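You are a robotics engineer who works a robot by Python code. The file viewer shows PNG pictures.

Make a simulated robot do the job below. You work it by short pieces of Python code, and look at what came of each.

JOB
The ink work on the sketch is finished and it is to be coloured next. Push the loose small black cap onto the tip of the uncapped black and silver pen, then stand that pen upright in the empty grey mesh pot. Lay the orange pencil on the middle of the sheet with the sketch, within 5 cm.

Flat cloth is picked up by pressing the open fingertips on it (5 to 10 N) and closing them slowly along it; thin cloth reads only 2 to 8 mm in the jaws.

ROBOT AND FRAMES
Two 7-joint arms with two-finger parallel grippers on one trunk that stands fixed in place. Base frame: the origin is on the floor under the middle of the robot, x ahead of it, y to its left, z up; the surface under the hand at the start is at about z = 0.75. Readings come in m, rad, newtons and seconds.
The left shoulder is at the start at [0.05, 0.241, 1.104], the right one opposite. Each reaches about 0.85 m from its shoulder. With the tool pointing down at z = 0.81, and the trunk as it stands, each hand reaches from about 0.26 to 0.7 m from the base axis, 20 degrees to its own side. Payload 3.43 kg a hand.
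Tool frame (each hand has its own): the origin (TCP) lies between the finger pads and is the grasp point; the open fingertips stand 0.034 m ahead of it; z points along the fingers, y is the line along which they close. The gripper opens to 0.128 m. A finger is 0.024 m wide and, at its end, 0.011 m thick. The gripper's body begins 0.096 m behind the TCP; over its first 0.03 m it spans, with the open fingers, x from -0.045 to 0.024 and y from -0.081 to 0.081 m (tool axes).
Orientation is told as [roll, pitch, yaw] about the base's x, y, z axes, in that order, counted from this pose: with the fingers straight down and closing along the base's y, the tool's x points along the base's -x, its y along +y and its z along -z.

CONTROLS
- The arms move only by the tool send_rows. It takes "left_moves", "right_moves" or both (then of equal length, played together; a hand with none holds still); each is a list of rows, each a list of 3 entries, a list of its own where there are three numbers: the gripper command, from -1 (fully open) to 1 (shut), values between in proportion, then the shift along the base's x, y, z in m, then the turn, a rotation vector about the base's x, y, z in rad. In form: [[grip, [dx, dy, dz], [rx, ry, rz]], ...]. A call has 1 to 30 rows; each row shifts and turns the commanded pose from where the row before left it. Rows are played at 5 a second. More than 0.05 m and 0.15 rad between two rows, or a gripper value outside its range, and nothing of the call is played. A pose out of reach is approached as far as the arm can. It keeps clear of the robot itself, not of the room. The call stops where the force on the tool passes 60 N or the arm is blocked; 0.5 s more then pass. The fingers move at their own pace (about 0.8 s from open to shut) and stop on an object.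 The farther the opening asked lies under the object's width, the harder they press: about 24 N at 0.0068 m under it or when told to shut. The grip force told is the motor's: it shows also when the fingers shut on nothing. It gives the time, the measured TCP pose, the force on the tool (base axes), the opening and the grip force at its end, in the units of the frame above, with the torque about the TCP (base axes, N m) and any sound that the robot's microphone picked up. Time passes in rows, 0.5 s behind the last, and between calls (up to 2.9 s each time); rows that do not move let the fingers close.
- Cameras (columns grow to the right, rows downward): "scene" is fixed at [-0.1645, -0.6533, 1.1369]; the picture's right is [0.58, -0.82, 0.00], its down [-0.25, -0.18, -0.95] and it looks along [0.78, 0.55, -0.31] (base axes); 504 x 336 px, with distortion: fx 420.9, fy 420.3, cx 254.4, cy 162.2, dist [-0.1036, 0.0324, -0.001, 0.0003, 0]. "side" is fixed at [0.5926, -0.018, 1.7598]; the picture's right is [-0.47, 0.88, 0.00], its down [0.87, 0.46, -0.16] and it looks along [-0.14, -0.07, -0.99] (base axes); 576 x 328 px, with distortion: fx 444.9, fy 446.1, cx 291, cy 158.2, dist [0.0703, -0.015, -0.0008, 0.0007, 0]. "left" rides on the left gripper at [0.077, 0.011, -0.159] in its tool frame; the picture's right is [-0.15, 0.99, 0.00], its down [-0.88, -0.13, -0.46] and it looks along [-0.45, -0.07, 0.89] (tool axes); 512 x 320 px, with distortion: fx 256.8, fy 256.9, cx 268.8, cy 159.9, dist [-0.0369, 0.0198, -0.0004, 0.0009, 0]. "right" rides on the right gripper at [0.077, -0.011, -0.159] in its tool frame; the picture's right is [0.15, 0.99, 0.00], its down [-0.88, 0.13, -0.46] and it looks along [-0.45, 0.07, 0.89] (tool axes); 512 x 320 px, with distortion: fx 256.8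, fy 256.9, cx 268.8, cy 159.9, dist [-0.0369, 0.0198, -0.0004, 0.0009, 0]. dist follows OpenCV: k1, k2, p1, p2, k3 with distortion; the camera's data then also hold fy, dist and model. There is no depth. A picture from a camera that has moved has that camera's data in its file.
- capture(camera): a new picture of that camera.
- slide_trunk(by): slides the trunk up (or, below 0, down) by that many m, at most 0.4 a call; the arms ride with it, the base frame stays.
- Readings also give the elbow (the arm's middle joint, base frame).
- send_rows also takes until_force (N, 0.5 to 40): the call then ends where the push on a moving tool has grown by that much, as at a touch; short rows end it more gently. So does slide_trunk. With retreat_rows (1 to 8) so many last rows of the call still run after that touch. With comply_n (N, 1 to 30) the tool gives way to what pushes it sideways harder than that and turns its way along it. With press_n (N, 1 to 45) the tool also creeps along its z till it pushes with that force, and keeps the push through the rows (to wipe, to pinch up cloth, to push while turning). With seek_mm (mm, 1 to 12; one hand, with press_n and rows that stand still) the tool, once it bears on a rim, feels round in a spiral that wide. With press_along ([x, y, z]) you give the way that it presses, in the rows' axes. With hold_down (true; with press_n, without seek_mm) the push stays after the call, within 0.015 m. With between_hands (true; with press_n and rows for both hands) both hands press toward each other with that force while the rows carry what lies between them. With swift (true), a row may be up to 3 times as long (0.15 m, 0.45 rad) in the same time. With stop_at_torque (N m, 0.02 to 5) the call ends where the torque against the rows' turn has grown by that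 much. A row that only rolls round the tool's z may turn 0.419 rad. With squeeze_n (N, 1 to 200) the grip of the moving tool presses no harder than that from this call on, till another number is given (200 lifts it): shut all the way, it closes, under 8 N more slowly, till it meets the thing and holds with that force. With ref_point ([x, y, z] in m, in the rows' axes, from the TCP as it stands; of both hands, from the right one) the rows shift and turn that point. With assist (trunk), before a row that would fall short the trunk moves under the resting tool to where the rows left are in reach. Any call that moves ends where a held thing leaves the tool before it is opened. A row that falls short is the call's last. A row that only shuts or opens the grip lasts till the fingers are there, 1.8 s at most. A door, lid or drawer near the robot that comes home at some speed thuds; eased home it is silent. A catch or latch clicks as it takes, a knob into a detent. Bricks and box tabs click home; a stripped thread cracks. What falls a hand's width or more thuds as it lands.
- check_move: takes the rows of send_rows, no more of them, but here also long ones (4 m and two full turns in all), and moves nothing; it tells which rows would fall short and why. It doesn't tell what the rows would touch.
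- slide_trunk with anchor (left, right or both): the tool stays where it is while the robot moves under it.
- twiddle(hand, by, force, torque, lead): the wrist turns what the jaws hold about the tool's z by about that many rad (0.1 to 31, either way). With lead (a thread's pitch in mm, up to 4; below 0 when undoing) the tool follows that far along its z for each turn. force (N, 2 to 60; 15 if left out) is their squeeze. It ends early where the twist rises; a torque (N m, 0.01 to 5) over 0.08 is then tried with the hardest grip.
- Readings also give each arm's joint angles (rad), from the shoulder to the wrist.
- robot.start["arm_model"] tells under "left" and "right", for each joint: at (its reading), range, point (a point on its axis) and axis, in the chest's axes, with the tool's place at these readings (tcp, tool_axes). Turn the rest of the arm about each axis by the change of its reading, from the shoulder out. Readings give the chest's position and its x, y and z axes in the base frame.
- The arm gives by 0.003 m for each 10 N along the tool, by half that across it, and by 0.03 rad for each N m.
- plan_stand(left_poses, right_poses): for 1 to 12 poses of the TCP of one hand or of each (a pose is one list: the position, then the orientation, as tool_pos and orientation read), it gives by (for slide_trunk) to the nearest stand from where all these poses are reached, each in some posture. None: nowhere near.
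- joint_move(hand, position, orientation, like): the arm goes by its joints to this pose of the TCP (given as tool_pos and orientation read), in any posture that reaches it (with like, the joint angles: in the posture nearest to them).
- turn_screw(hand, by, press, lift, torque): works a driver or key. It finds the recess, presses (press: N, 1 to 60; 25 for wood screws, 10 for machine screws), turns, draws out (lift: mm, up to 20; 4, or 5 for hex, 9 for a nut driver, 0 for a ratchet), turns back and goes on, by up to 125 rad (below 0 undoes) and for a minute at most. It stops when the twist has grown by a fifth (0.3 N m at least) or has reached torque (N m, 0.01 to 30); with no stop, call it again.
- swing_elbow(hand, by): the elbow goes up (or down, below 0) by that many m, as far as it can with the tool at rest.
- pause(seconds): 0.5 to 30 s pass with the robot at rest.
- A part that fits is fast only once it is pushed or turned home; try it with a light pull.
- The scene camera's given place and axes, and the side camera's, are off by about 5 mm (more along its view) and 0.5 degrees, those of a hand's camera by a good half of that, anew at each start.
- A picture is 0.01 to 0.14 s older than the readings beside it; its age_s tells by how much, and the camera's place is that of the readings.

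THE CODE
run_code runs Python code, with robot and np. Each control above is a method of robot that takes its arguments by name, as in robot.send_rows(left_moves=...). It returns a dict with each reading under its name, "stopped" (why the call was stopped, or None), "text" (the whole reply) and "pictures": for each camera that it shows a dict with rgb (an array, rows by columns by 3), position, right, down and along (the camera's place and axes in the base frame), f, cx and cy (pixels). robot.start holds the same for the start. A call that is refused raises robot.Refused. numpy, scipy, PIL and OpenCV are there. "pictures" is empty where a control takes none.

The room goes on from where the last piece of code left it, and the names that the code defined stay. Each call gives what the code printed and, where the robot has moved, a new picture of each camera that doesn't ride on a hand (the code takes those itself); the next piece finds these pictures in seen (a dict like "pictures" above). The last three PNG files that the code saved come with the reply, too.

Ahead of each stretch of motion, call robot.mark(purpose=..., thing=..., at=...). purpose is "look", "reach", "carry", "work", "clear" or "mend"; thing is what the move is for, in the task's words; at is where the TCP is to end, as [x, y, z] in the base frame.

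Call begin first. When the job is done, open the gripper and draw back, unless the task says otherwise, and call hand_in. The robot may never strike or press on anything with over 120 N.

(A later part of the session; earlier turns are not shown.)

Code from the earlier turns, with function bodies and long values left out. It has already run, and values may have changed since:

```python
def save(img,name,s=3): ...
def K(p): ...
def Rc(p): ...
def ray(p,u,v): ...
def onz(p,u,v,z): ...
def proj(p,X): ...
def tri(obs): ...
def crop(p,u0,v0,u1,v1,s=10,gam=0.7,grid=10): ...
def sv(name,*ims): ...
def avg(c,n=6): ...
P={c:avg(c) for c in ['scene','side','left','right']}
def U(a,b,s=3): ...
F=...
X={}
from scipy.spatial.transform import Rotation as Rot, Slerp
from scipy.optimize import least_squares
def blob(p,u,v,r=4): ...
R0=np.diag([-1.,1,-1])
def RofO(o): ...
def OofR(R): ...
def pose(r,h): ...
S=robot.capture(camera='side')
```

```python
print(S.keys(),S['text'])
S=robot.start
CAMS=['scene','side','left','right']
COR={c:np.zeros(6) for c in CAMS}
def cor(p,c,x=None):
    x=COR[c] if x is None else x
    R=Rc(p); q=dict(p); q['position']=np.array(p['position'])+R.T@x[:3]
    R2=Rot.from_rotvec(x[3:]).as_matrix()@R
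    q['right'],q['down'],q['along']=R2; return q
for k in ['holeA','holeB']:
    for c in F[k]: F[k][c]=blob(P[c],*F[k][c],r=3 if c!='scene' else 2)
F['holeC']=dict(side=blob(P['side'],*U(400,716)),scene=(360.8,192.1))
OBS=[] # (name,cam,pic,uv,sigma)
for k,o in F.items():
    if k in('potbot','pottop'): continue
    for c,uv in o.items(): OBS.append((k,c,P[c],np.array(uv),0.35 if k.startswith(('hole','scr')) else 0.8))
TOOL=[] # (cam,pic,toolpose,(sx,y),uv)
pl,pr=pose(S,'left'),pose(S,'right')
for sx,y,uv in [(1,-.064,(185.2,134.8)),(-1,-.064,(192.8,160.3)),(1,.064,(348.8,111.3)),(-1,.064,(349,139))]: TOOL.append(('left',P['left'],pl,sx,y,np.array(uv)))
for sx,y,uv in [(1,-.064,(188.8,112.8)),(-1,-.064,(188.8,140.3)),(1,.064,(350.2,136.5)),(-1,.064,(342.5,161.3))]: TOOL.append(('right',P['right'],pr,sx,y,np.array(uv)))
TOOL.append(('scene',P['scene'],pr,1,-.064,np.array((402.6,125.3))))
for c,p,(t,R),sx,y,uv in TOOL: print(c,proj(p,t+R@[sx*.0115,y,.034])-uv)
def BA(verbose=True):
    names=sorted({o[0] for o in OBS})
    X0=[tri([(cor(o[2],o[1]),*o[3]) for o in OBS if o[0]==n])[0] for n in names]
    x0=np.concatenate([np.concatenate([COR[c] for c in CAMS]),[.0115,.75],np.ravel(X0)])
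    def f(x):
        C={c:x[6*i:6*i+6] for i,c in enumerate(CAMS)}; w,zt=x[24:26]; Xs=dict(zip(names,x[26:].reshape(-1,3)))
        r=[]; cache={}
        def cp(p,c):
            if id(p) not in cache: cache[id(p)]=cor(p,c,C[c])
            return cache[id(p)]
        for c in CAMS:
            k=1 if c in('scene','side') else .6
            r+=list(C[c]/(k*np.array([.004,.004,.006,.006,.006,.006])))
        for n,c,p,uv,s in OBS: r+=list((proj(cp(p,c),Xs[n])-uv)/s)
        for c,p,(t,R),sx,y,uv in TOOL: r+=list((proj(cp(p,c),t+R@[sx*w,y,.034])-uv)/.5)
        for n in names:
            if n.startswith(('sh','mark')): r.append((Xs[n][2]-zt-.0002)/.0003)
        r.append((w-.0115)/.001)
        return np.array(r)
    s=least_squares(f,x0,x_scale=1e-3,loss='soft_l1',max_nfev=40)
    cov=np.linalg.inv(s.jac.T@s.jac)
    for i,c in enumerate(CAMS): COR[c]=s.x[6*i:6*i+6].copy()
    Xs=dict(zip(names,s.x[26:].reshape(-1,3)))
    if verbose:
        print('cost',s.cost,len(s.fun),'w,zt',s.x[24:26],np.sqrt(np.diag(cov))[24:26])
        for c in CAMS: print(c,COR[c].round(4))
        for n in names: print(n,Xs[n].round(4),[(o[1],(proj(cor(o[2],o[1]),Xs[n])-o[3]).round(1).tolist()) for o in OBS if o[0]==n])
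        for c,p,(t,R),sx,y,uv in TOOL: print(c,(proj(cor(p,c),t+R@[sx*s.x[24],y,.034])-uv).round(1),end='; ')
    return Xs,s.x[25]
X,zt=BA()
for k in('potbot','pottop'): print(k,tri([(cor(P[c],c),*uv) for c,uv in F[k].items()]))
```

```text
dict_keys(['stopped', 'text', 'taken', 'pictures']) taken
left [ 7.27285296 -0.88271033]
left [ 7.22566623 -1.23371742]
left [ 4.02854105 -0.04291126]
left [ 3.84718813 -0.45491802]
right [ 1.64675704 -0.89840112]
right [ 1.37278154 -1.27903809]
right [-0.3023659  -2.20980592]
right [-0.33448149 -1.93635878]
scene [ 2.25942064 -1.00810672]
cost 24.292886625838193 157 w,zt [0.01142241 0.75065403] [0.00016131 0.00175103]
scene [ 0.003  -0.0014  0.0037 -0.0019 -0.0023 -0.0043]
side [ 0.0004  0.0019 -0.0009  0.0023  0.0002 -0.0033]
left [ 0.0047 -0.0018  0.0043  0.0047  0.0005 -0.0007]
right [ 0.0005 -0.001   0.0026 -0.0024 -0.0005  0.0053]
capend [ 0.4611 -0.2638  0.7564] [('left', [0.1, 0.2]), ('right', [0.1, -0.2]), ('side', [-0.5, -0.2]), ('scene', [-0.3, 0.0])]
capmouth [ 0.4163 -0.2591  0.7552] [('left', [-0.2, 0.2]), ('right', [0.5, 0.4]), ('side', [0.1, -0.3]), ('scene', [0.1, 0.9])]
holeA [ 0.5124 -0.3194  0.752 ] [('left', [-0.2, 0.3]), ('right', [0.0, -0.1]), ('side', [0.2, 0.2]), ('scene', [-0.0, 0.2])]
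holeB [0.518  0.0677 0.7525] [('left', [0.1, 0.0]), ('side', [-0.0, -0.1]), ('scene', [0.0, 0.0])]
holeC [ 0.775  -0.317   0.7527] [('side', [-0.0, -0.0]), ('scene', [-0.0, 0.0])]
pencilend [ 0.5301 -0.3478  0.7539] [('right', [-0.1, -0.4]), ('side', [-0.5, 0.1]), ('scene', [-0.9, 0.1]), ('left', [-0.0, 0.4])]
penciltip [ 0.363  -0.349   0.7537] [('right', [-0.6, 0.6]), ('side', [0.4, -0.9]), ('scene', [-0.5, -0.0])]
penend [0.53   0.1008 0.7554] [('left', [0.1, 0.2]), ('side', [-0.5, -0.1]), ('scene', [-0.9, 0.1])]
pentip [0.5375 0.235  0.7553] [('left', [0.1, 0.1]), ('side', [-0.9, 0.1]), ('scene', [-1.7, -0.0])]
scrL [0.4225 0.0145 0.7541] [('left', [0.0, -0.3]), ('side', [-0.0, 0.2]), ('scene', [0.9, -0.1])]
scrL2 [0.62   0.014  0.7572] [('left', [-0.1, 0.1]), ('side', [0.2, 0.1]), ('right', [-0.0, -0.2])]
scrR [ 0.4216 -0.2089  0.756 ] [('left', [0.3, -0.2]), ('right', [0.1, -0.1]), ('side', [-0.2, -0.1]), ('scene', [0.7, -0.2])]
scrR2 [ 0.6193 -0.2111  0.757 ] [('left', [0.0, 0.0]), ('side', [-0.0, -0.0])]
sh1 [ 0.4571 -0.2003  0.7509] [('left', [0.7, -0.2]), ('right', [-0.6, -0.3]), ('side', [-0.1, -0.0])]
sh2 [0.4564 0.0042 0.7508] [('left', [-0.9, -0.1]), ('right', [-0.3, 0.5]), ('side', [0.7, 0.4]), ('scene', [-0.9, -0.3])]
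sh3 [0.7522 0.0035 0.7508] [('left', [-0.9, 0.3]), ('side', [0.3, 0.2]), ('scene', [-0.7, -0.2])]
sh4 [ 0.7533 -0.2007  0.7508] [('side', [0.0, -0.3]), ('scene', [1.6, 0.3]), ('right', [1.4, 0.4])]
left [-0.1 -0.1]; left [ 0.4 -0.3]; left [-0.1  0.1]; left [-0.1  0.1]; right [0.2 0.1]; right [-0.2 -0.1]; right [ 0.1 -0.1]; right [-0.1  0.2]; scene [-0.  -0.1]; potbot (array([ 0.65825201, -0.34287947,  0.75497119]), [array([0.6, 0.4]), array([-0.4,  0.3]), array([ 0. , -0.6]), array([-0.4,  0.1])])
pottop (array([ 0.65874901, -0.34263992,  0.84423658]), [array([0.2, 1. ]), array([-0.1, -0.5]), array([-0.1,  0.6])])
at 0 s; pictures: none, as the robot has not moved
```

```python
def G(w): return float(np.clip(1-2*w/0.128,-1,1))
def unit(v): v=np.array(v,float); return v/np.linalg.norm(v)
def frame(x,z):
    z=unit(z); x=np.array(x,float); x=unit(x-z*(x@z)); return np.column_stack([x,np.cross(z,x),z])
def rv(v): return Rot.from_rotvec(v).as_matrix()
def prof(n,a=0.3):
    t=(np.arange(n)+.5)/n; v=np.minimum(1,np.minimum(t,1-t)/a); v=np.sin(v*np.pi/2); return np.r_[0,np.cumsum(v)/v.sum()]
def rows_from(ps,Rs,gs):
    return [[float(gs[i]),(ps[i+1]-ps[i]).tolist(),Rot.from_matrix(Rs[i+1]@Rs[i].T).as_rotvec().tolist()] for i in range(len(ps)-1)]
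def bez(pts,s):
    pts=[np.array(p,float) for p in pts]
    while len(pts)>1: pts=[a*(1-s)+b*s for a,b in zip(pts,pts[1:])]
    return pts[0]
def path(A,B,n,g,via=(),r0=0,r1=1,ref=np.zeros(3)):
    s=prof(n); d=Rot.from_matrix(B[1]@A[1].T).as_rotvec()
    sr=np.clip((s-r0)/(r1-r0),0,1)
    Rs=[rv(d*k)@A[1] for k in sr]
    ps=[bez([A[0]+A[1]@ref,*via,B[0]+B[1]@ref],k)-R@ref for k,R in zip(s,Rs)]
    gs=np.full(n,g) if np.isscalar(g) else g[0]+(g[1]-g[0])*np.clip(s[1:]/0.8,0,1)
    return rows_from(ps,Rs,gs)
def mx(rows): return max(np.linalg.norm(r[1]) for r in rows).round(4),max(np.linalg.norm(r[2]) for r in rows).round(3)
def one(A,B,g=0): return rows_from([A[0],B[0]],[A[1],B[1]],[g])
ZT=0.7505
pd=unit((X['pentip']-X['penend'])*[1,1,0]); cd=unit((X['capmouth']-X['capend'])*[1,1,0])
Z=np.array([0,0,1.])
RLg=frame(pd,-Z); pg=X['penend']+pd*0.055; pg[2]=ZT+0.0015+0.034
TH=np.radians(10)
RRg=frame(cd,-Z*np.cos(TH)+cd*np.sin(TH))
cg=X['capend']+cd*0.018; cg[2]=ZT+0.0012+0.0115*np.sin(TH); cg=cg-RRg[:,2]*0.034
Lpre=(pg+[0,0,.045],RLg); Rpre=(cg+[0,0,.045],RRg)
a=np.radians(40)
RLm=frame([1,0,0],[0,-np.sin(a),-np.cos(a)]); zr=np.array([0,np.sin(a),-np.cos(a)])
RRm=frame([-1,0,0],zr*np.cos(TH)+np.array([-1,0,0])*np.sin(TH))
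Lm=(np.array([0.42,-0.06,0.88])-RLm[:,2]*.03,RLm); Rm=(np.array([0.55,-0.06,0.88])-RRm[:,2]*.03,RRm)
Rp=frame([0,0,-1],[np.cos(TH),0,-np.sin(TH)]); Rpot=(np.array([0.658,-0.343,0.88])-Rp[:,2]*.03,Rp)
r=robot.check_move(left_moves=one(pl,Lpre)+one(Lpre,(pg,RLg))+one((pg,RLg),Lm)+one(Lm,Lm)*2,
  right_moves=one(pr,Rpre)+one(Rpre,(cg,RRg))+one((cg,RRg),Rm)+one(Rm,Rm)*2)
print(r)
r=robot.check_move(right_moves=one(pr,Rpre)+one(Rpre,(cg,RRg))+one((cg,RRg),Rm)+one(Rm,(Rpot[0]+[0,0,.12],Rp))+one((Rpot[0]+[0,0,.12],Rp),Rpot))
print(r)
print(Lpre[0],OofR(RLg),Rpre[0],OofR(RRg))
```

```text
{'stopped': None, 'text': "right hand would fall short: row 1, 2, 3, 4, 5 (row 1: the arm would meet the robot's body; short by 0.103 m and 0.07 rad; another posture of the arm reaches the last pose; with assist the robot looks for a place from which the rows are in reach)", 'right hand would fall short': "row 1, 2, 3, 4, 5 (row 1: the arm would meet the robot's body; short by 0.103 m and 0.07 rad; another posture of the arm reaches the last pose; with assist the robot looks for a place from which the rows are in reach)", 'pictures': {}}
{'stopped': None, 'text': "right hand would fall short: row 1, 2, 3, 4, 5 (row 1: the arm would meet the robot's body; short by 0.103 m and 0.087 rad; another posture of the arm reaches the last pose; with assist the robot looks for a place from which the rows are in reach)", 'right hand would fall short': "row 1, 2, 3, 4, 5 (row 1: the arm would meet the robot's body; short by 0.103 m and 0.087 rad; another posture of the arm reaches the last pose; with assist the robot looks for a place from which the rows are in reach)", 'pictures': {}}
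[0.53305433 0.15567426 0.831     ] [ 0.          0.         -1.62712084] [ 0.44905208 -0.26254491  0.83218042] [-6.93889390e-18  1.74532925e-01 -1.05505877e-01]
at 0 s; pictures: scene, side
```

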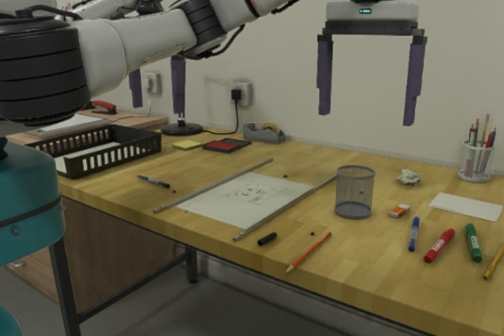

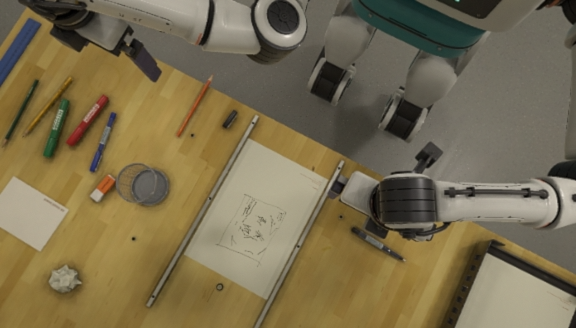

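```python
AM=robot.start['arm_model']; CH=np.array([0,0,1.1037])
def fk(h,q,full=False):
    m=AM[h]; R=np.eye(3); t=np.zeros(3); pts=[];axs=[]
    for i in range(7):
        p=np.array(m['point'][i]); a=unit(m['axis'][i]); pts.append(R@p+t+CH); axs.append(R@a)
        Ri=rv(a*(q[i]-m['at'][i])); t=R@(p-Ri@p)+t; R=R@Ri
    T=R@np.array(m['tcp'])+t+CH; RT=R@np.array(m['tool_axes']).T
    return (T,RT,pts,axs) if full else (T,RT)
def ik(h,T,q0,w=1e-3,it=60):
    q=np.array(q0,float); rg=np.array(AM[h]['range'])
    for _ in range(it):
        t,R,pts,axs=fk(h,q,True)
        e=np.r_[T[0]-t,Rot.from_matrix(T[1]@R.T).as_rotvec()*.3]
        if np.linalg.norm(e)<1e-5: break
        J=np.array([np.r_[np.cross(a,t-p),a*.3] for p,a in zip(pts,axs)]).T
        dq=J.T@np.linalg.solve(J@J.T+w*1e-1*np.eye(6),e); dq*=min(1,.3/np.abs(dq).max())
        q=np.clip(q+dq,rg[:,0],rg[:,1])
    return q,np.linalg.norm(e)
def sols(h,T,n=60):
    rg=np.array(AM[h]['range']); out=[]; rs=np.random.RandomState(0)
    for i in range(n):
        q,e=ik(h,T,rs.uniform(rg[:,0],rg[:,1]))
        if e<1e-4: out.append((q,fk(h,q,True)[2][3],np.minimum(q-rg[:,0],rg[:,1]-q).min()))
    out.sort(key=lambda o:(np.sign(o[0][5]),o[0][2])); return out
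np.set_printoptions(precision=4,suppress=True,linewidth=170)
for nm,T in [('start',pr),('Rpre',Rpre),('Rm',Rm),('Rpot',Rpot)]:
    print(nm)
    for q,el,m in sols('right',T,40): print('  ',q.round(2),el.round(2),round(m,2))
```

```text
start
   [-0.42  2.57  0.08  1.43  2.56 -1.31 -0.01] [ 0.17 -0.41  1.33] 0.0
   [-0.42  2.57  0.08  1.43  2.56 -1.31 -0.01] [ 0.17 -0.41  1.33] 0.0
   [-0.43  2.48  0.19  1.43  2.44 -1.36  0.06] [ 0.17 -0.43  1.32] 0.09
   [-0.44  2.47  0.2   1.43  2.44 -1.37  0.07] [ 0.17 -0.43  1.32] 0.09
   [-0.52  2.3   0.48  1.43  2.2  -1.51  0.2 ] [ 0.17 -0.47  1.28] 0.27
   [-0.63  2.19  0.71  1.43  2.06 -1.62  0.27] [ 0.18 -0.49  1.25] 0.37
   [-0.65  2.18  0.75  1.43  2.04 -1.63  0.28] [ 0.18 -0.49  1.24] 0.37
   [-0.68  2.16  0.8   1.43  2.01 -1.65  0.28] [ 0.18 -0.49  1.24] 0.36
   [ 1.68 -0.27  1.17  1.43 -1.62 -2.01 -1.2 ] [ 0.35 -0.18  1.14] 0.0
   [ 1.68 -0.27  1.17  1.43 -1.62 -2.01 -1.2 ] [ 0.35 -0.18  1.14] 0.0
   [ 1.72 -0.28  1.23  1.43 -1.67 -1.97 -1.2 ] [ 0.35 -0.17  1.15] 0.04
   [-1.15  2.06  1.52  1.43  1.72 -1.91  0.37] [ 0.2  -0.51  1.17] 0.0
   [ 2.08 -0.31  1.75  1.43 -2.05 -1.62 -1.09] [ 0.32 -0.17  1.25] 0.09
   [ 2.36  1.02 -2.18  1.43 -1.21  1.72 -2.83] [ 0.18 -0.5   1.22] 0.17
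   [ 2.12  1.08 -1.81  1.43 -1.35  1.85 -2.79] [ 0.19 -0.51  1.18] 0.16
   [ 1.75 -0.29  1.27  1.43  1.44  1.94  1.95] [ 0.35 -0.17  1.16] 0.07
   [ 1.91 -0.32  1.51  1.43  1.27  1.78  1.98] [ 0.33 -0.16  1.2 ] 0.08
   [ 2.31 -0.23  2.09  1.43  0.81  1.43  2.19] [ 0.28 -0.19  1.3 ] 0.17
   [ 2.53 -0.04  2.46  1.43  0.42  1.25  2.44] [ 0.24 -0.24  1.35] 0.1
   [2.58 0.03 2.57 1.43 0.29 1.22 2.52] [ 0.23 -0.26  1.36] 0.0
Rpre
   [ 1.6   0.86 -1.73  1.66  1.71 -1.54  0.88] [ 0.27 -0.46  1.11] 0.47
   [ 0.97  0.73 -0.83  1.66  1.28 -2.01  0.85] [ 0.26 -0.44  0.98] 0.0
   [ 0.97  0.73 -0.83  1.66  1.28 -2.01  0.85] [ 0.26 -0.44  0.98] 0.0
   [ 0.97  0.73 -0.83  1.66  1.28 -2.01  0.85] [ 0.26 -0.44  0.98] 0.0
   [ 0.97  0.73 -0.83  1.66  1.28 -2.01  0.85] [ 0.26 -0.44  0.98] 0.0
   [ 0.97  0.73 -0.83  1.66  1.28 -2.01  0.85] [ 0.26 -0.44  0.98] 0.0
   [-0.99  2.56  0.56  1.66  2.24 -1.07  0.68] [ 0.28 -0.4   1.23] 0.0
   [-1.15  2.41  0.84  1.66  2.01 -1.24  0.79] [ 0.28 -0.44  1.19] 0.0
   [ 1.9   0.78 -2.16  1.66 -1.22  1.32 -2.31] [ 0.27 -0.45  1.17] 0.41
   [ 1.82  0.82 -2.04  1.66 -1.28  1.39 -2.29] [ 0.27 -0.45  1.15] 0.53
   [ 0.98  0.74 -0.85  1.66 -1.85  1.99 -2.29] [ 0.26 -0.44  0.98] 0.01
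   [ 0.97  0.73 -0.83  1.66 -1.86  2.01 -2.29] [ 0.26 -0.44  0.98] 0.0
   [ 0.97  0.73 -0.83  1.66 -1.86  2.01 -2.29] [ 0.26 -0.44  0.98] 0.0
Rm
   [ 1.39  0.48 -1.3   1.06  2.03 -1.46  0.47] [ 0.33 -0.37  1.06] 0.55
   [ 1.17  0.36 -0.79  1.06  1.62 -1.69  0.53] [ 0.33 -0.34  1.  ] 0.32
   [ 1.06  0.2  -0.42  1.06  1.28 -1.89  0.51] [ 0.32 -0.3   0.97] 0.12
   [ 1.02  0.09 -0.21  1.06  1.05 -2.    0.46] [ 0.32 -0.27  0.96] 0.01
   [ 1.63  0.49 -1.78  1.06 -0.72  1.28 -2.8 ] [ 0.33 -0.37  1.12] 0.2
   [ 1.54  0.5  -1.59  1.06 -0.88  1.35 -2.74] [ 0.33 -0.37  1.09] 0.26
   [ 1.31  0.45 -1.13  1.06 -1.25  1.53 -2.64] [ 0.33 -0.36  1.04] 0.36
   [ 1.22  0.4  -0.92  1.06 -1.41  1.62 -2.61] [ 0.33 -0.35  1.02] 0.38
   [ 1.16  0.35 -0.76  1.06 -1.55  1.71 -2.61] [ 0.33 -0.33  1.  ] 0.3
   [ 1.05  0.18 -0.37  1.06 -1.91  1.91 -2.64] [ 0.32 -0.29  0.97] 0.09
   [ 1.04  0.14 -0.31  1.06 -1.98  1.95 -2.66] [ 0.32 -0.28  0.96] 0.06
   [ 1.96 -0.33  2.57  1.06  1.32  1.57  2.61] [ 0.33 -0.15  1.2 ] 0.0
   [ 1.96 -0.33  2.57  1.06  1.32  1.57  2.61] [ 0.33 -0.15  1.2 ] 0.0
Rpot
   [ 0.82  1.13 -1.22  1.84 -0.42 -0.68  1.75] [ 0.16 -0.51  1.01] 0.68
   [ 0.76  1.12 -1.14  1.84 -0.4  -0.67  1.71] [ 0.16 -0.51  1.  ] 0.68
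   [ 0.17  0.58 -0.13  1.84  0.11 -0.55  0.5 ] [ 0.11 -0.41  0.85] 0.68
   [ 0.15  0.46 -0.03  1.84  0.21 -0.57  0.27] [ 0.11 -0.38  0.83] 0.68
   [ 0.17  0.22  0.15  1.84  0.37 -0.64 -0.14] [ 0.12 -0.31  0.81] 0.62
   [ 0.18  0.18  0.19  1.84  0.39 -0.66 -0.21] [ 0.12 -0.3   0.81] 0.58
   [ 0.23 -0.02  0.34  1.84  0.46 -0.75 -0.51] [ 0.14 -0.24  0.81] 0.38
   [ 0.36 -0.27  0.59  1.84  0.49 -0.88 -0.86] [ 0.17 -0.17  0.83] 0.13
   [ 0.47 -0.4   0.76  1.84  0.48 -0.97 -1.05] [ 0.19 -0.13  0.85] 0.0
   [ 0.47 -0.4   0.76  1.84  0.48 -0.97 -1.05] [ 0.19 -0.13  0.85] 0.0
   [ 0.93  1.15 -1.36  1.84  2.71  0.7  -1.32] [ 0.17 -0.52  1.02] 0.15
   [ 0.85  1.14 -1.26  1.84  2.72  0.69 -1.37] [ 0.16 -0.51  1.01] 0.14
   [ 0.73  1.12 -1.11  1.84  2.74  0.67 -1.45] [ 0.16 -0.51  1.  ] 0.12
   [ 0.47 -0.4   0.76  1.84 -2.66  0.97  2.09] [ 0.19 -0.13  0.85] 0.0
at 0 s; pictures: none, as the robot has not moved
```

```python
q0=np.array(robot.start['right_joint angles'])
for dz in [0.0,0.04]:
  T=(Rpre[0]+[0,0,dz],Rpre[1])
  for seed in [[1.6,.86,-1.73,1.66,1.71,-1.54,.88],[1.3,.82,-1.3,1.66,1.5,-1.78,.88],[1.82,.82,-2.04,1.66,-1.28,1.39,-2.29]]:
    q1,e=ik('right',T,seed); print(dz,q1.round(2),e)
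    for s in np.linspace(0,1,11):
        t,R,pts,_=fk('right',q0+(q1-q0)*s,True)
        u=unit(T[0]-pr[0]); d=t-pr[0]; k=np.clip(d@u,0,np.linalg.norm(T[0]-pr[0]))
        print('   ',t.round(3),'z',R[:,2].round(2),'tip',(t+R[:,2]*.034).round(3),'el',pts[3].round(2),'wr',pts[5].round(2),'dev',np.linalg.norm(d-u*k).round(3))
```

```text
557 0.04  1.402] el [ 0.32 -0.38  1.13] wr [ 0.44 -0.19  1.33] dev 0.567
    [ 0.587 -0.008  1.164] z [ 0.48  0.79 -0.38] tip [0.603 0.019 1.151] el [ 0.31 -0.41  1.12] wr [ 0.47 -0.2   1.25] dev 0.425
    [ 0.554 -0.116  0.959] z [ 0.26  0.45 -0.86] tip [ 0.563 -0.1    0.93 ] el [ 0.29 -0.44  1.11] wr [ 0.49 -0.22  1.16] dev 0.22
    [ 0.449 -0.263  0.832] z [-0.17  0.02 -0.98] tip [ 0.443 -0.262  0.799] el [ 0.27 -0.46  1.11] wr [ 0.49 -0.27  1.06] dev 0.0
0.0 [ 1.28  0.85 -1.29  1.66  1.52 -1.76  0.89] 5.906552118254998e-07
    [ 0.469 -0.424  1.037] z [ 0. -0. -1.] tip [ 0.469 -0.424  1.003] el [ 0.35 -0.18  1.14] wr [ 0.47 -0.42  1.27] dev 0.001
    [ 0.455 -0.567  1.126] z [ 0.08 -0.56 -0.82] tip [ 0.458 -0.586  1.098] el [ 0.36 -0.21  1.14] wr [ 0.44 -0.44  1.32] dev 0.17
    [ 0.416 -0.646  1.278] z [ 0.03 -0.94 -0.35] tip [ 0.418 -0.678  1.266] el [ 0.36 -0.24  1.13] wr [ 0.41 -0.43  1.36] dev 0.333
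    [ 0.382 -0.627  1.449] z [-0.06 -0.96  0.26] tip [ 0.38  -0.659  1.458] el [ 0.36 -0.27  1.12] wr [ 0.4  -0.4   1.39] dev 0.469
    [ 0.382 -0.51   1.582] z [-0.05 -0.63  0.78] tip [ 0.38  -0.532  1.609] el [ 0.35 -0.3   1.11] wr [ 0.39 -0.36  1.4 ] dev 0.56
    [ 0.43  -0.338  1.625] z [ 0.09 -0.07  0.99] tip [ 0.433 -0.34   1.659] el [ 0.35 -0.33  1.1 ] wr [ 0.41 -0.32  1.39] dev 0.597
    [ 0.509 -0.171  1.553] z [0.33 0.48 0.81] tip [ 0.52  -0.155  1.58 ] el [ 0.34 -0.36  1.08] wr [ 0.43 -0.28  1.36] dev 0.576
    [ 0.582 -0.068  1.38 ] z [0.53 0.8  0.3 ] tip [ 0.599 -0.041  1.39 ] el [ 0.32 -0.39  1.07] wr [ 0.46 -0.26  1.31] dev 0.507
    [ 0.605 -0.059  1.159] z [ 0.53  0.78 -0.34] tip [ 0.623 -0.033  1.147] el [ 0.31 -0.41  1.06] wr [ 0.48 -0.24  1.24] dev 0.39
    [ 0.558 -0.137  0.957] z [ 0.27  0.46 -0.84] tip [ 0.567 -0.121  0.928] el [ 0.29 -0.44  1.05] wr [ 0.49 -0.25  1.16] dev 0.206
    [ 0.449 -0.263  0.832] z [-0.17  0.02 -0.98] tip [ 0.443 -0.262  0.799] el [ 0.26 -0.46  1.05] wr [ 0.49 -0.27  1.06] dev 0.0
0.0 [ 1.82  0.82 -2.04  1.66 -1.28  1.39 -2.29] 9.135882115059611e-06
    [ 0.469 -0.424  1.037] z [ 0. -0. -1.] tip [ 0.469 -0.424  1.003] el [ 0.35 -0.18  1.14] wr [ 0.47 -0.42  1.27] dev 0.001
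    [ 0.377 -0.509  1.145] z [-0.18 -0.38 -0.91] tip [ 0.371 -0.523  1.115] el [ 0.35 -0.21  1.15] wr [ 0.42 -0.42  1.36] dev 0.167
    [ 0.267 -0.519  1.264] z [-0.46 -0.57 -0.68] tip [ 0.252 -0.538  1.241] el [ 0.35 -0.24  1.16] wr [ 0.38 -0.38  1.42] dev 0.319
    [ 0.171 -0.448  1.362] z [-0.75 -0.51 -0.43] tip [ 0.146 -0.465  1.347] el [ 0.35 -0.26  1.17] wr [ 0.35 -0.33  1.46] dev 0.442
    [ 0.119 -0.319  1.413] z [-0.94 -0.24 -0.25] tip [ 0.087 -0.327  1.404] el [ 0.35 -0.29  1.17] wr [ 0.34 -0.26  1.47] dev 0.525
    [ 0.127 -0.174  1.402] z [-0.97  0.13 -0.21] tip [ 0.094 -0.17   1.395] el [ 0.34 -0.32  1.17] wr [ 0.36 -0.2   1.45] dev 0.559
    [ 0.191 -0.058  1.331] z [-0.84  0.44 -0.32] tip [ 0.162 -0.043  1.32 ] el [ 0.33 -0.34  1.17] wr [ 0.39 -0.16  1.41] dev 0.546
    [ 0.285 -0.006  1.215] z [-0.61  0.59 -0.52] tip [0.264 0.014 1.197] el [ 0.32 -0.37  1.17] wr [ 0.43 -0.15  1.34] dev 0.471
    [ 0.378 -0.032  1.077] z [-0.39  0.54 -0.75] tip [ 0.365 -0.014  1.051] el [ 0.31 -0.4   1.16] wr [ 0.47 -0.16  1.25] dev 0.341
    [ 0.438 -0.126  0.943] z [-0.23  0.32 -0.92] tip [ 0.43  -0.115  0.912] el [ 0.29 -0.43  1.16] wr [ 0.49 -0.2   1.16] dev 0.176
    [ 0.449 -0.263  0.832] z [-0.17  0.02 -0.98] tip [ 0.443 -0.262  0.799] el [ 0.27 -0.45  1.15] wr [ 0.49 -0.27  1.06] dev 0.0
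0.04 [ 1.67  0.87 -1.7   1.66  1.76 -1.62  0.89] 9.512685431874668e-06
    [ 0.469 -0.424  1.037] z [ 0. -0. -1.] tip [ 0.469 -0.424  1.003] el [ 0.35 -0.18  1.14] wr [ 0.47 -0.42  1.27] dev 0.001
    [ 0.457 -0.564  1.155] z [ 0.14 -0.58 -0.81] tip [ 0.461 -0.584  1.128] el [ 0.36 -0.21  1.15] wr [ 0.42 -0.43  1.35] dev 0.185
    [ 0.406 -0.63   1.333] z [ 0.09 -0.95 -0.3 ] tip [ 0.41  -0.663  1.323] el [ 0.36 -0.24  1.15] wr [ 0.38 -0.41  1.4 ] dev 0.367
    [ 0.349 -0.587  1.518] z [-0.05 -0.94  0.33] tip [ 0.347 -0.619  1.53 ] el [ 0.35 -0.27  1.15] wr [ 0.36 -0.36  1.44] dev 0.523
    [ 0.323 -0.443  1.65 ] z [-0.12 -0.55  0.83] tip [ 0.319 -0.462  1.678] el [ 0.35 -0.3   1.15] wr [ 0.35 -0.31  1.46] dev 0.632
    [ 0.353 -0.249  1.681] z [-0.04  0.06  1.  ] tip [ 0.352 -0.247  1.715] el [ 0.34 -0.33  1.15] wr [ 0.36 -0.26  1.45] dev 0.678
    [ 0.432 -0.078  1.595] z [0.18 0.61 0.77] tip [ 0.438 -0.057  1.621] el [ 0.33 -0.36  1.15] wr [ 0.39 -0.22  1.41] dev 0.658
    [0.521 0.009 1.414] z [0.4  0.88 0.24] tip [0.535 0.039 1.422] el [ 0.32 -0.39  1.14] wr [ 0.43 -0.2   1.36] dev 0.576
    [ 0.57  -0.011  1.192] z [ 0.46  0.8  -0.39] tip [0.586 0.016 1.179] el [ 0.31 -0.41  1.14] wr [ 0.46 -0.2   1.28] dev 0.42
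    [ 0.546 -0.118  0.994] z [ 0.26  0.44 -0.86] tip [ 0.554 -0.103  0.965] el [ 0.29 -0.44  1.13] wr [ 0.49 -0.22  1.2 ] dev 0.212
    [ 0.449 -0.263  0.872] z [-0.17  0.02 -0.98] tip [ 0.443 -0.262  0.839] el [ 0.26 -0.47  1.12] wr [ 0.49 -0.27  1.1 ] dev 0.0
0.04 [ 1.35  0.85 -1.26  1.66  1.57 -1.84  0.91] 6.551812753577026e-06
    [ 0.469 -0.424  1.037] z [ 0. -0. -1.] tip [ 0.469 -0.424  1.003] el [ 0.35 -0.18  1.14] wr [ 0.47 -0.42  1.27] dev 0.001
    [ 0.457 -0.568  1.129] z [ 0.1  -0.56 -0.82] tip [ 0.46  -0.587  1.101] el [ 0.36 -0.21  1.14] wr [ 0.43 -0.44  1.32] dev 0.172
    [ 0.416 -0.648  1.283] z [ 0.05 -0.94 -0.34] tip [ 0.418 -0.68   1.272] el [ 0.36 -0.24  1.13] wr [ 0.41 -0.43  1.36] dev 0.338
    [ 0.377 -0.629  1.457] z [-0.05 -0.96  0.27] tip [ 0.375 -0.661  1.467] el [ 0.36 -0.27  1.12] wr [ 0.39 -0.4   1.39] dev 0.478
    [ 0.37  -0.511  1.593] z [-0.06 -0.62  0.79] tip [ 0.368 -0.532  1.62 ] el [ 0.35 -0.3   1.12] wr [ 0.39 -0.37  1.41] dev 0.572
    [ 0.411 -0.337  1.638] z [ 0.07 -0.05  1.  ] tip [ 0.413 -0.339  1.672] el [ 0.35 -0.33  1.11] wr [ 0.4  -0.33  1.4 ] dev 0.611
    [ 0.486 -0.169  1.57 ] z [0.3  0.5  0.81] tip [ 0.497 -0.152  1.597] el [ 0.34 -0.36  1.1 ] wr [ 0.42 -0.29  1.38] dev 0.591
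    [ 0.559 -0.067  1.402] z [0.49 0.82 0.29] tip [ 0.576 -0.039  1.412] el [ 0.32 -0.39  1.09] wr [ 0.44 -0.26  1.33] dev 0.519
    [ 0.588 -0.059  1.187] z [ 0.5   0.79 -0.35] tip [ 0.605 -0.033  1.176] el [ 0.31 -0.41  1.08] wr [ 0.47 -0.25  1.27] dev 0.389
    [ 0.548 -0.138  0.992] z [ 0.26  0.47 -0.84] tip [ 0.557 -0.122  0.963] el [ 0.29 -0.44  1.07] wr [ 0.49 -0.25  1.19] dev 0.199
    [ 0.449 -0.263  0.872] z [-0.17  0.02 -0.98] tip [ 0.443 -0.262  0.839] el [ 0.26 -0.46  1.06] wr [ 0.49 -0.27  1.1 ] dev 0.0
0.04 [ 1.89  0.83 -2.01  1.66 -1.24  1.47 -2.29] 6.255391436137246e-08
    [ 0.469 -0.424  1.037] z [ 0. -0. -1.] tip [ 0.469 -0.424  1.003] el [ 0.35 -0.18  1.14] wr [ 0.47 -0.42  1.27] dev 0.001
    [ 0.377 -0.508  1.146] z [-0.17 -0.37 -0.91] tip [ 0.372 -0.521  1.115] el [ 0.35 -0.21  1.16] wr [ 0.42 -0.42  1.36] dev 0.166
    [ 0.267 -0.518  1.262] z [-0.44 -0.56 -0.7 ] tip [ 0.252 -0.537  1.238] el [ 0.35 -0.24  1.17] wr [ 0.37 -0.39  1.43] dev 0.318
    [ 0.168 -0.451  1.357] z [-0.72 -0.51 -0.47] tip [ 0.144 -0.468  1.341] el [ 0.35 -0.27  1.18] wr [ 0.34 -0.33  1.47] dev 0.44
    [ 0.112 -0.327  1.406] z [-0.92 -0.25 -0.32] tip [ 0.081 -0.336  1.396] el [ 0.35 -0.29  1.18] wr [ 0.33 -0.27  1.48] dev 0.523
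    [ 0.115 -0.187  1.399] z [-0.96  0.09 -0.28] tip [ 0.083 -0.184  1.389] el [ 0.34 -0.32  1.19] wr [ 0.34 -0.21  1.46] dev 0.559
    [ 0.175 -0.074  1.335] z [-0.84  0.4  -0.38] tip [ 0.146 -0.061  1.322] el [ 0.33 -0.35  1.19] wr [ 0.37 -0.17  1.42] dev 0.543
    [ 0.268 -0.022  1.229] z [-0.62  0.55 -0.56] tip [ 0.247 -0.003  1.21 ] el [ 0.32 -0.37  1.18] wr [ 0.41 -0.15  1.36] dev 0.462
    [ 0.363 -0.043  1.103] z [-0.39  0.51 -0.76] tip [ 0.35  -0.026  1.077] el [ 0.3  -0.4   1.18] wr [ 0.46 -0.16  1.28] dev 0.33
    [ 0.43  -0.132  0.978] z [-0.23  0.31 -0.92] tip [ 0.422 -0.121  0.947] el [ 0.29 -0.43  1.17] wr [ 0.48 -0.2   1.2 ] dev 0.169
    [ 0.449 -0.263  0.872] z [-0.17  0.02 -0.98] tip [ 0.443 -0.262  0.839] el [ 0.26 -0.46  1.17] wr [ 0.49 -0.27  1.1 ] dev 0.0
at 0 s; pictures: none, as the robot has not moved
```

```python
import time
rg=np.array(AM['right']['range'])
Rpre2=(Rpre[0]+[0,0,0.01],Rpre[1])
q1,e=ik('right',Rpre2,[1.4,.85,-1.45,1.66,1.6,-1.7,.88])
def jpath(x,n=24):
    c=[q0,*x.reshape(-1,7),q1]; return np.array([bez(c,s) for s in np.linspace(0,1,n+1)])
def cost(x,wp=6,wr=0.7):
    Q=jpath(x); FK=[fk('right',q,True) for q in Q]; r=[]
    for i in range(len(Q)-1):
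        r+=list(Q[i+1]-Q[i]); r+=list(wp*(FK[i+1][0]-FK[i][0])); r+=list(wr*Rot.from_matrix(FK[i+1][1]@FK[i][1].T).as_rotvec())
    for i,(q,f) in enumerate(zip(Q,FK)):
        r+=list(3*np.maximum(0,rg[:,0]+.1-q))+list(3*np.maximum(0,q-rg[:,1]+.1))
        r.append(10*max(0,min(.97,Rpre2[0][2]+.035*(len(Q)-1-i))-f[0][2])); r.append(10*max(0,.95-f[2][5][2]))
        r.append(10*max(0,f[2][3][1]+.17+.06*min(1,max(0,(1.1-f[2][3][2])/.15))))
    return np.array(r)
CAND=[]
for wp in [3,7]:
    t0=time.time()
    x0=np.array([q0+(q1-q0)*s for s in (.25,.5,.75)]); x0[:,0]-=1.0
    s=least_squares(cost,x0.ravel(),args=(wp,),max_nfev=25)
    Q=jpath(s.x,28); CAND.append(Q); print(wp,s.cost,time.time()-t0)
    for q in Q[::2]:
        t,R,pts,_=fk('right',q,True); print(q.round(2),t.round(2),'z',R[:,2].round(2),'el',pts[3].round(2),'wr',pts[5].round(2))
    T=[fk('right',q) for q in Q]; T[0]=pr; T[-1]=Rpre2
    rows=rows_from([t[0] for t in T],[t[1] for t in T],[0]*30); print(mx(rows))
    print(robot.check_move(right_moves=rows+one(Rpre2,(cg,RRg))+one((cg,RRg),Rm))['text'])
```

```text
3 1.1965683401801563 4.237057209014893
[ 1.68 -0.26  1.17  1.43  1.52  2.01  1.94] [ 0.47 -0.42  1.04] z [ 0. -0. -1.] el [ 0.35 -0.18  1.14] wr [ 0.47 -0.42  1.27]
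[ 1.55 -0.27  0.94  1.31  1.58  1.8   1.85] [ 0.52 -0.47  1.06] z [ 0.04 -0.39 -0.92] el [ 0.35 -0.18  1.11] wr [ 0.51 -0.37  1.27]
[ 1.39 -0.23  0.72  1.22  1.62  1.56  1.78] [ 0.57 -0.5   1.07] z [ 0.09 -0.71 -0.7 ] el [ 0.35 -0.18  1.06] wr [ 0.55 -0.33  1.24]
[ 1.22 -0.16  0.51  1.15  1.66  1.32  1.71] [ 0.62 -0.52  1.08] z [ 0.2 -0.9 -0.4] el [ 0.35 -0.2   1.02] wr [ 0.57 -0.31  1.18]
[ 1.07 -0.05  0.32  1.1   1.68  1.05  1.64] [ 0.67 -0.52  1.09] z [ 0.37 -0.93 -0.08] el [ 0.33 -0.23  0.97] wr [ 0.59 -0.3   1.11]
[0.95 0.08 0.13 1.08 1.7  0.78 1.58] [ 0.72 -0.5   1.1 ] z [ 0.57 -0.8   0.19] el [ 0.31 -0.27  0.94] wr [ 0.59 -0.31  1.05]
[ 0.87  0.23 -0.03  1.08  1.71  0.49  1.52] [ 0.76 -0.46  1.1 ] z [ 0.77 -0.54  0.35] el [ 0.29 -0.31  0.92] wr [ 0.58 -0.34  1.02]
[ 0.84  0.38 -0.19  1.1   1.72  0.2   1.45] [ 0.78 -0.41  1.09] z [ 0.91 -0.21  0.37] el [ 0.28 -0.35  0.92] wr [ 0.57 -0.37  1.  ]
[ 0.85  0.54 -0.34  1.14  1.72 -0.09  1.38] [ 0.78 -0.36  1.08] z [0.96 0.13 0.26] el [ 0.26 -0.39  0.94] wr [ 0.56 -0.39  1.01]
[ 0.9   0.69 -0.49  1.2   1.72 -0.39  1.31] [ 0.76 -0.32  1.06] z [0.92 0.39 0.05] el [ 0.25 -0.43  0.97] wr [ 0.54 -0.41  1.04]
[ 1.    0.81 -0.63  1.27  1.72 -0.68  1.23] [ 0.72 -0.29  1.03] z [ 0.8   0.56 -0.21] el [ 0.24 -0.46  1.  ] wr [ 0.53 -0.42  1.08]
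[ 1.11  0.91 -0.79  1.36  1.71 -0.96  1.15] [ 0.67 -0.27  1.  ] z [ 0.63  0.6  -0.5 ] el [ 0.24 -0.48  1.03] wr [ 0.52 -0.41  1.12]
[ 1.24  0.96 -0.97  1.46  1.69 -1.23  1.06] [ 0.6  -0.26  0.96] z [ 0.4   0.53 -0.75] el [ 0.24 -0.49  1.05] wr [ 0.51 -0.39  1.13]
[ 1.34  0.95 -1.18  1.56  1.65 -1.47  0.98] [ 0.53 -0.26  0.9 ] z [ 0.12  0.34 -0.93] el [ 0.24 -0.48  1.07] wr [ 0.5  -0.34  1.12]
[ 1.41  0.87 -1.44  1.66  1.6  -1.7   0.9 ] [ 0.45 -0.26  0.84] z [-0.17  0.02 -0.98] el [ 0.26 -0.46  1.07] wr [ 0.49 -0.27  1.07]
(np.float64(0.0523), np.float64(0.266))
every row is in reach
7 1.6826487783051485 6.049917697906494
[ 1.68 -0.26  1.17  1.43  1.52  2.01  1.94] [ 0.47 -0.42  1.04] z [ 0. -0. -1.] el [ 0.35 -0.18  1.14] wr [ 0.47 -0.42  1.27]
[ 1.41 -0.25  0.74  1.41  1.72  1.9   1.85] [ 0.51 -0.45  1.05] z [ 0.05 -0.42 -0.9 ] el [ 0.35 -0.18  1.07] wr [ 0.5  -0.35  1.27]
[ 1.16 -0.15  0.37  1.43  1.85  1.79  1.78] [ 0.54 -0.47  1.06] z [ 0.1  -0.74 -0.67] el [ 0.34 -0.2   1.  ] wr [ 0.52 -0.3   1.22]
[0.94 0.01 0.05 1.47 1.95 1.66 1.71] [ 0.57 -0.48  1.07] z [ 0.18 -0.92 -0.34] el [ 0.31 -0.25  0.94] wr [ 0.53 -0.26  1.15]
[ 0.77  0.21 -0.22  1.53  2.01  1.51  1.66] [ 0.6  -0.47  1.07] z [ 0.33 -0.94  0.  ] el [ 0.27 -0.3   0.9 ] wr [ 0.52 -0.25  1.07]
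[ 0.64  0.43 -0.43  1.59  2.04  1.31  1.6 ] [ 0.62 -0.44  1.06] z [ 0.54 -0.79  0.27] el [ 0.24 -0.36  0.89] wr [ 0.49 -0.26  1.  ]
[ 0.58  0.66 -0.58  1.64  2.05  1.07  1.55] [ 0.64 -0.41  1.05] z [ 0.75 -0.51  0.41] el [ 0.2  -0.42  0.9 ] wr [ 0.47 -0.29  0.96]
[ 0.58  0.87 -0.7   1.7   2.05  0.78  1.48] [ 0.66 -0.38  1.04] z [ 0.9  -0.18  0.4 ] el [ 0.18 -0.47  0.94] wr [ 0.44 -0.33  0.95]
[ 0.63  1.06 -0.78  1.73  2.03  0.46  1.41] [ 0.65 -0.34  1.03] z [0.95 0.14 0.27] el [ 0.16 -0.5   0.98] wr [ 0.43 -0.38  0.97]
[ 0.73  1.2  -0.84  1.76  2.01  0.1   1.33] [ 0.64 -0.32  1.02] z [0.92 0.38 0.06] el [ 0.14 -0.52  1.02] wr [ 0.42 -0.41  1.01]
[ 0.87  1.29 -0.89  1.77  1.97 -0.28  1.24] [ 0.61 -0.31  1.01] z [ 0.82  0.53 -0.2 ] el [ 0.14 -0.53  1.05] wr [ 0.42 -0.43  1.05]
[ 1.03  1.3  -0.96  1.76  1.92 -0.67  1.15] [ 0.58 -0.3   0.98] z [ 0.66  0.59 -0.47] el [ 0.14 -0.54  1.06] wr [ 0.42 -0.44  1.09]
[ 1.19  1.25 -1.05  1.74  1.84 -1.05  1.06] [ 0.54 -0.29  0.95] z [ 0.43  0.55 -0.72] el [ 0.16 -0.53  1.07] wr [ 0.44 -0.42  1.12]
[ 1.33  1.1  -1.21  1.7   1.74 -1.4   0.98] [ 0.49 -0.27  0.9 ] z [ 0.13  0.39 -0.91] el [ 0.2  -0.51  1.07] wr [ 0.46 -0.37  1.12]
[ 1.41  0.87 -1.44  1.66  1.6  -1.7   0.9 ] [ 0.45 -0.26  0.84] z [-0.17  0.02 -0.98] el [ 0.26 -0.46  1.07] wr [ 0.49 -0.27  1.07]
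(np.float64(0.0387), np.float64(0.287))
every row is in reach
at 0 s; pictures: scene, side
```

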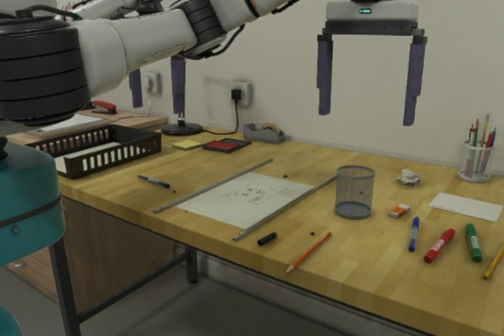

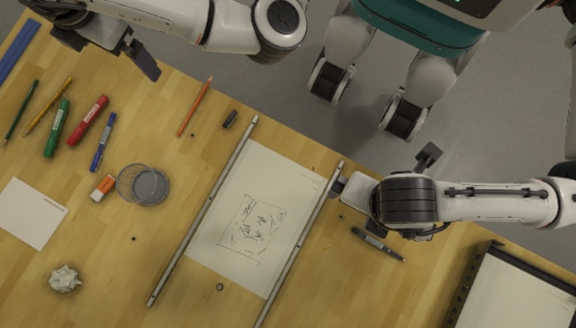

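```python
Rpot_up=(Rpot[0]+[0,0,.12],Rp)
tail=one(Rpre2,(cg,RRg))+one((cg,RRg),Rm)
def rl(T): return sum(np.linalg.norm(Rot.from_matrix(b[1]@a[1].T).as_rotvec()) for a,b in zip(T,T[1:])),sum(np.linalg.norm(b[0]-a[0]) for a,b in zip(T,T[1:]))
for wp,wr in [(6,2),(7,4)]:
    t0=time.time()
    x0=np.array([q0+(q1-q0)*s for s in (.2,.4,.6,.8)]); x0[:,0]-=1.0
    s=least_squares(cost,x0.ravel(),args=(wp,wr),max_nfev=40)
    Q=jpath(s.x,26); CAND.append(Q); print(wp,s.cost,time.time()-t0)
    for q in Q[::2]:
        t,R,pts,_=fk('right',q,True); print(q.round(2),t.round(2),'z',R[:,2].round(2),'el',pts[3].round(2),'wr',pts[5].round(2))
    T=[fk('right',q) for q in Q]; T[0]=pr; T[-1]=Rpre2
    rows=rows_from([t[0] for t in T],[t[1] for t in T],[0]*30); print(mx(rows),rl(T))
    print(robot.check_move(right_moves=rows+tail)['text'])
for ang in [45,70,90,105]:
  for yaw in [-30,0,20]:
    for pos in [(0.6,-0.36,0.98),(0.68,-0.33,0.95)]:
        V=(np.array(pos),rv([0,0,np.radians(yaw)])@rv([0,-np.radians(ang),0])@R0)
        print(ang,yaw,pos,robot.check_move(right_moves=one(pr,V)+one(V,Rpre2)+tail)['text'][:130])
```

```text
1.43  1.52  2.01  1.94] [ 0.47 -0.42  1.04] z [ 0. -0. -1.] el [ 0.35 -0.18  1.14] wr [ 0.47 -0.42  1.27]
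[ 1.46 -0.22  0.85  1.29  1.69  1.86  1.85] [ 0.53 -0.46  1.04] z [ 0.02 -0.38 -0.92] el [ 0.36 -0.19  1.08] wr [ 0.52 -0.37  1.26]
[ 1.23 -0.17  0.51  1.29  1.85  1.69  1.75] [ 0.57 -0.48  1.04] z [ 0.12 -0.69 -0.71] el [ 0.35 -0.2   1.02] wr [ 0.54 -0.32  1.21]
[ 1.   -0.08  0.21  1.35  1.97  1.48  1.66] [ 0.62 -0.48  1.04] z [ 0.29 -0.86 -0.42] el [ 0.32 -0.22  0.95] wr [ 0.55 -0.28  1.14]
[ 0.79  0.07 -0.01  1.42  2.06  1.23  1.59] [ 0.66 -0.46  1.04] z [ 0.5  -0.86 -0.11] el [ 0.28 -0.26  0.9 ] wr [ 0.54 -0.26  1.07]
[ 0.63  0.25 -0.17  1.48  2.11  0.92  1.54] [ 0.68 -0.44  1.03] z [ 0.72 -0.67  0.15] el [ 0.24 -0.32  0.87] wr [ 0.51 -0.28  1.  ]
[ 0.52  0.47 -0.27  1.52  2.14  0.57  1.49] [ 0.7  -0.4   1.02] z [ 0.89 -0.35  0.28] el [ 0.21 -0.38  0.87] wr [ 0.49 -0.32  0.96]
[ 0.5   0.68 -0.35  1.53  2.13  0.2   1.45] [ 0.7  -0.36  1.02] z [0.96 0.04 0.27] el [ 0.18 -0.43  0.9 ] wr [ 0.47 -0.37  0.95]
[ 0.56  0.88 -0.43  1.52  2.1  -0.19  1.39] [ 0.68 -0.33  1.01] z [0.91 0.4  0.11] el [ 0.17 -0.47  0.94] wr [ 0.47 -0.42  0.99]
[ 0.71  1.02 -0.54  1.51  2.05 -0.58  1.31] [ 0.65 -0.3   1.  ] z [ 0.76  0.63 -0.16] el [ 0.17 -0.5   0.98] wr [ 0.47 -0.45  1.04]
[ 0.92  1.09 -0.7   1.52  1.99 -0.95  1.22] [ 0.6  -0.29  0.99] z [ 0.55  0.71 -0.44] el [ 0.18 -0.51  1.02] wr [ 0.47 -0.45  1.09]
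[ 1.15  1.08 -0.92  1.54  1.9  -1.27  1.11] [ 0.55 -0.27  0.96] z [ 0.29  0.64 -0.71] el [ 0.2  -0.51  1.05] wr [ 0.48 -0.42  1.12]
[ 1.34  1.   -1.18  1.59  1.78 -1.53  0.99] [ 0.5  -0.26  0.91] z [ 0.03  0.4  -0.92] el [ 0.23 -0.49  1.07] wr [ 0.49 -0.35  1.13]
[ 1.41  0.87 -1.44  1.66  1.6  -1.7   0.9 ] [ 0.45 -0.26  0.84] z [-0.17  0.02 -0.98] el [ 0.26 -0.46  1.07] wr [ 0.49 -0.27  1.07]
(np.float64(0.0448), np.float64(0.258)) (np.float64(6.2406421832043035), np.float64(0.6783272465382619))
every row is in reach
7 14.162418460077053 16.55312490463257
[ 1.68 -0.26  1.17  1.43  1.52  2.01  1.94] [ 0.47 -0.42  1.04] z [ 0. -0. -1.] el [ 0.35 -0.18  1.14] wr [ 0.47 -0.42  1.27]
[ 1.4  -0.22  0.77  1.4   1.86  1.89  1.85] [ 0.53 -0.45  1.03] z [ 0.14 -0.35 -0.93] el [ 0.35 -0.19  1.07] wr [ 0.5  -0.37  1.25]
[ 1.12 -0.14  0.43  1.5   2.15  1.72  1.78] [ 0.59 -0.46  1.03] z [ 0.34 -0.6  -0.73] el [ 0.34 -0.2   0.99] wr [ 0.51 -0.32  1.21]
[ 0.86 -0.02  0.16  1.62  2.37  1.46  1.72] [ 0.63 -0.45  1.03] z [ 0.57 -0.69 -0.45] el [ 0.3  -0.24  0.92] wr [ 0.5  -0.29  1.14]
[ 0.63  0.15 -0.02  1.71  2.52  1.13  1.67] [ 0.66 -0.42  1.03] z [ 0.78 -0.61 -0.16] el [ 0.25 -0.29  0.87] wr [ 0.48 -0.28  1.06]
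[ 0.47  0.34 -0.13  1.74  2.6   0.74  1.63] [ 0.68 -0.38  1.02] z [ 0.92 -0.37  0.08] el [ 0.2  -0.34  0.85] wr [ 0.46 -0.29  1.  ]
[ 0.38  0.54 -0.2   1.7   2.61  0.31  1.6 ] [ 0.67 -0.34  1.01] z [ 0.97 -0.03  0.24] el [ 0.17 -0.4   0.86] wr [ 0.45 -0.34  0.96]
[ 0.38  0.73 -0.26  1.62  2.56 -0.14  1.55] [ 0.66 -0.31  1.01] z [0.9  0.35 0.25] el [ 0.16 -0.44  0.89] wr [ 0.45 -0.39  0.95]
[ 0.48  0.89 -0.35  1.52  2.48 -0.57  1.48] [ 0.63 -0.28  1.  ] z [0.72 0.68 0.12] el [ 0.16 -0.48  0.93] wr [ 0.46 -0.44  0.97]
[ 0.66  1.   -0.48  1.44  2.38 -0.96  1.39] [ 0.58 -0.27  0.99] z [ 0.49  0.86 -0.12] el [ 0.17 -0.5   0.98] wr [ 0.47 -0.47  1.02]
[ 0.91  1.04 -0.68  1.4   2.25 -1.28  1.28] [ 0.54 -0.26  0.98] z [ 0.23  0.88 -0.4 ] el [ 0.19 -0.5   1.01] wr [ 0.48 -0.47  1.07]
[ 1.16  1.02 -0.93  1.44  2.09 -1.51  1.15] [ 0.5  -0.25  0.95] z [ 0.01  0.73 -0.68] el [ 0.22 -0.5   1.05] wr [ 0.5  -0.43  1.11]
[ 1.36  0.96 -1.21  1.53  1.88 -1.65  1.02] [ 0.47 -0.25  0.91] z [-0.14  0.41 -0.9 ] el [ 0.24 -0.48  1.07] wr [ 0.5  -0.35  1.12]
[ 1.41  0.87 -1.44  1.66  1.6  -1.7   0.9 ] [ 0.45 -0.26  0.84] z [-0.17  0.02 -0.98] el [ 0.26 -0.46  1.07] wr [ 0.49 -0.27  1.07]
(np.float64(0.0407), np.float64(0.254)) (np.float64(6.180731945389646), np.float64(0.641587890891746))
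right hand would fall short: row 5, 6, 7, 8, 9, 10, 11, 12, 13, 14, 15, 16, 17, 18, 19, 20, 21, 24, 25, 26, 27, 28 (row 5: the arm would meet the robot's body; short by 0.023 m and 0.244 rad; another posture of the arm reaches the last pose; with assist the robot looks for a place from which the rows are in reach)
45 -30 (0.6, -0.36, 0.98) right hand would fall short: row 1, 2, 3, 4 (row 1: the arm would meet the robot's body; short by 0.053 m and 0.314 rad; another p
45 -30 (0.68, -0.33, 0.95) right hand would fall short: row 1, 2, 3, 4 (row 1: the arm would meet the robot's body; short by 0.093 m and 0.349 rad; another p
45 0 (0.6, -0.36, 0.98) right hand would fall short: row 2, 3, 4 (row 2: the arm would meet the robot's body; short by 0.18 m and 0.785 rad; another postu
45 0 (0.68, -0.33, 0.95) right hand would fall short: row 2, 3, 4 (row 2: the arm would meet the robot's body; short by 0.217 m and 0.803 rad; another post
45 20 (0.6, -0.36, 0.98) right hand would fall short: row 2, 3, 4 (row 2: the arm would meet the robot's body; short by 0.131 m and 0.611 rad; another post
45 20 (0.68, -0.33, 0.95) right hand would fall short: row 2, 3, 4 (row 2: the arm would meet the robot's body; short by 0.162 m and 0.646 rad; another post
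70 -30 (0.6, -0.36, 0.98) right hand would fall short: row 1, 2, 3, 4 (row 1: the arm would meet the robot's body; short by 0.073 m and 0.593 rad; another p
70 -30 (0.68, -0.33, 0.95) right hand would fall short: row 1, 2, 3, 4 (row 1: the arm would meet the robot's body; short by 0.128 m and 0.681 rad; another p
70 0 (0.6, -0.36, 0.98) right hand would fall short: row 2, 3, 4 (row 2: the arm would meet the robot's body; short by 0.198 m and 1.222 rad; another post
70 0 (0.68, -0.33, 0.95) right hand would fall short: row 2, 3, 4 (row 2: the arm would meet the robot's body; short by 0.253 m and 1.344 rad; another post
70 20 (0.6, -0.36, 0.98) right hand would fall short: row 2, 3, 4 (row 2: the arm would meet the robot's body; short by 0.12 m and 0.768 rad; another postu
70 20 (0.68, -0.33, 0.95) right hand would fall short: row 2, 3, 4 (row 2: the arm would meet the robot's body; short by 0.148 m and 0.82 rad; another postu
90 -30 (0.6, -0.36, 0.98) right hand would fall short: row 1, 2, 3, 4 (row 1: the arm would meet the robot's body; short by 0.082 m and 0.873 rad; another p
90 -30 (0.68, -0.33, 0.95) right hand would fall short: row 1, 2, 3, 4 (row 1: the arm would meet the robot's body; short by 0.143 m and 0.942 rad; another p
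90 0 (0.6, -0.36, 0.98) right hand would fall short: row 1, 2, 3, 4 (row 1: joint 3, 5 at its end (1 is at the shoulder); short by 0.014 m and 0.14 rad; a
90 0 (0.68, -0.33, 0.95) right hand would fall short: row 1, 2, 3, 4 (row 1: joint 3, 5 at its end (1 is at the shoulder); short by 0.038 m and 0.244 rad; 
90 20 (0.6, -0.36, 0.98) right hand would fall short: row 2, 3, 4 (row 2: the arm would meet the robot's body; short by 0.11 m and 0.873 rad; another postu
90 20 (0.68, -0.33, 0.95) right hand would fall short: row 2, 3, 4 (row 2: the arm would meet the robot's body; short by 0.144 m and 0.977 rad; another post
105 -30 (0.6, -0.36, 0.98) right hand would fall short: row 1, 2, 3, 4 (row 1: the arm would meet the robot's body; short by 0.088 m and 1.047 rad; another p
105 -30 (0.68, -0.33, 0.95) right hand would fall short: row 1, 2, 3, 4 (row 1: the arm would meet the robot's body; short by 0.15 m and 1.152 rad; another po
105 0 (0.6, -0.36, 0.98) right hand would fall short: row 1, 2, 3, 4 (row 1: joint 3, 5 at its end (1 is at the shoulder); short by 0.031 m and 0.349 rad; 
105 0 (0.68, -0.33, 0.95) right hand would fall short: row 1, 2, 3, 4 (row 1: joint 3, 5 at its end (1 is at the shoulder); short by 0.063 m and 0.471 rad; 
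105 20 (0.6, -0.36, 0.98) right hand would fall short: row 2, 3, 4 (row 2: the arm would meet the robot's body; short by 0.106 m and 0.96 rad; another postu
105 20 (0.68, -0.33, 0.95) right hand would fall short: row 1, 2, 3, 4 (row 1: joint 3, 5 at its end (1 is at the shoulder); short by 0.012 m and 0.087 rad;
at 0 s; pictures: scene, side
```

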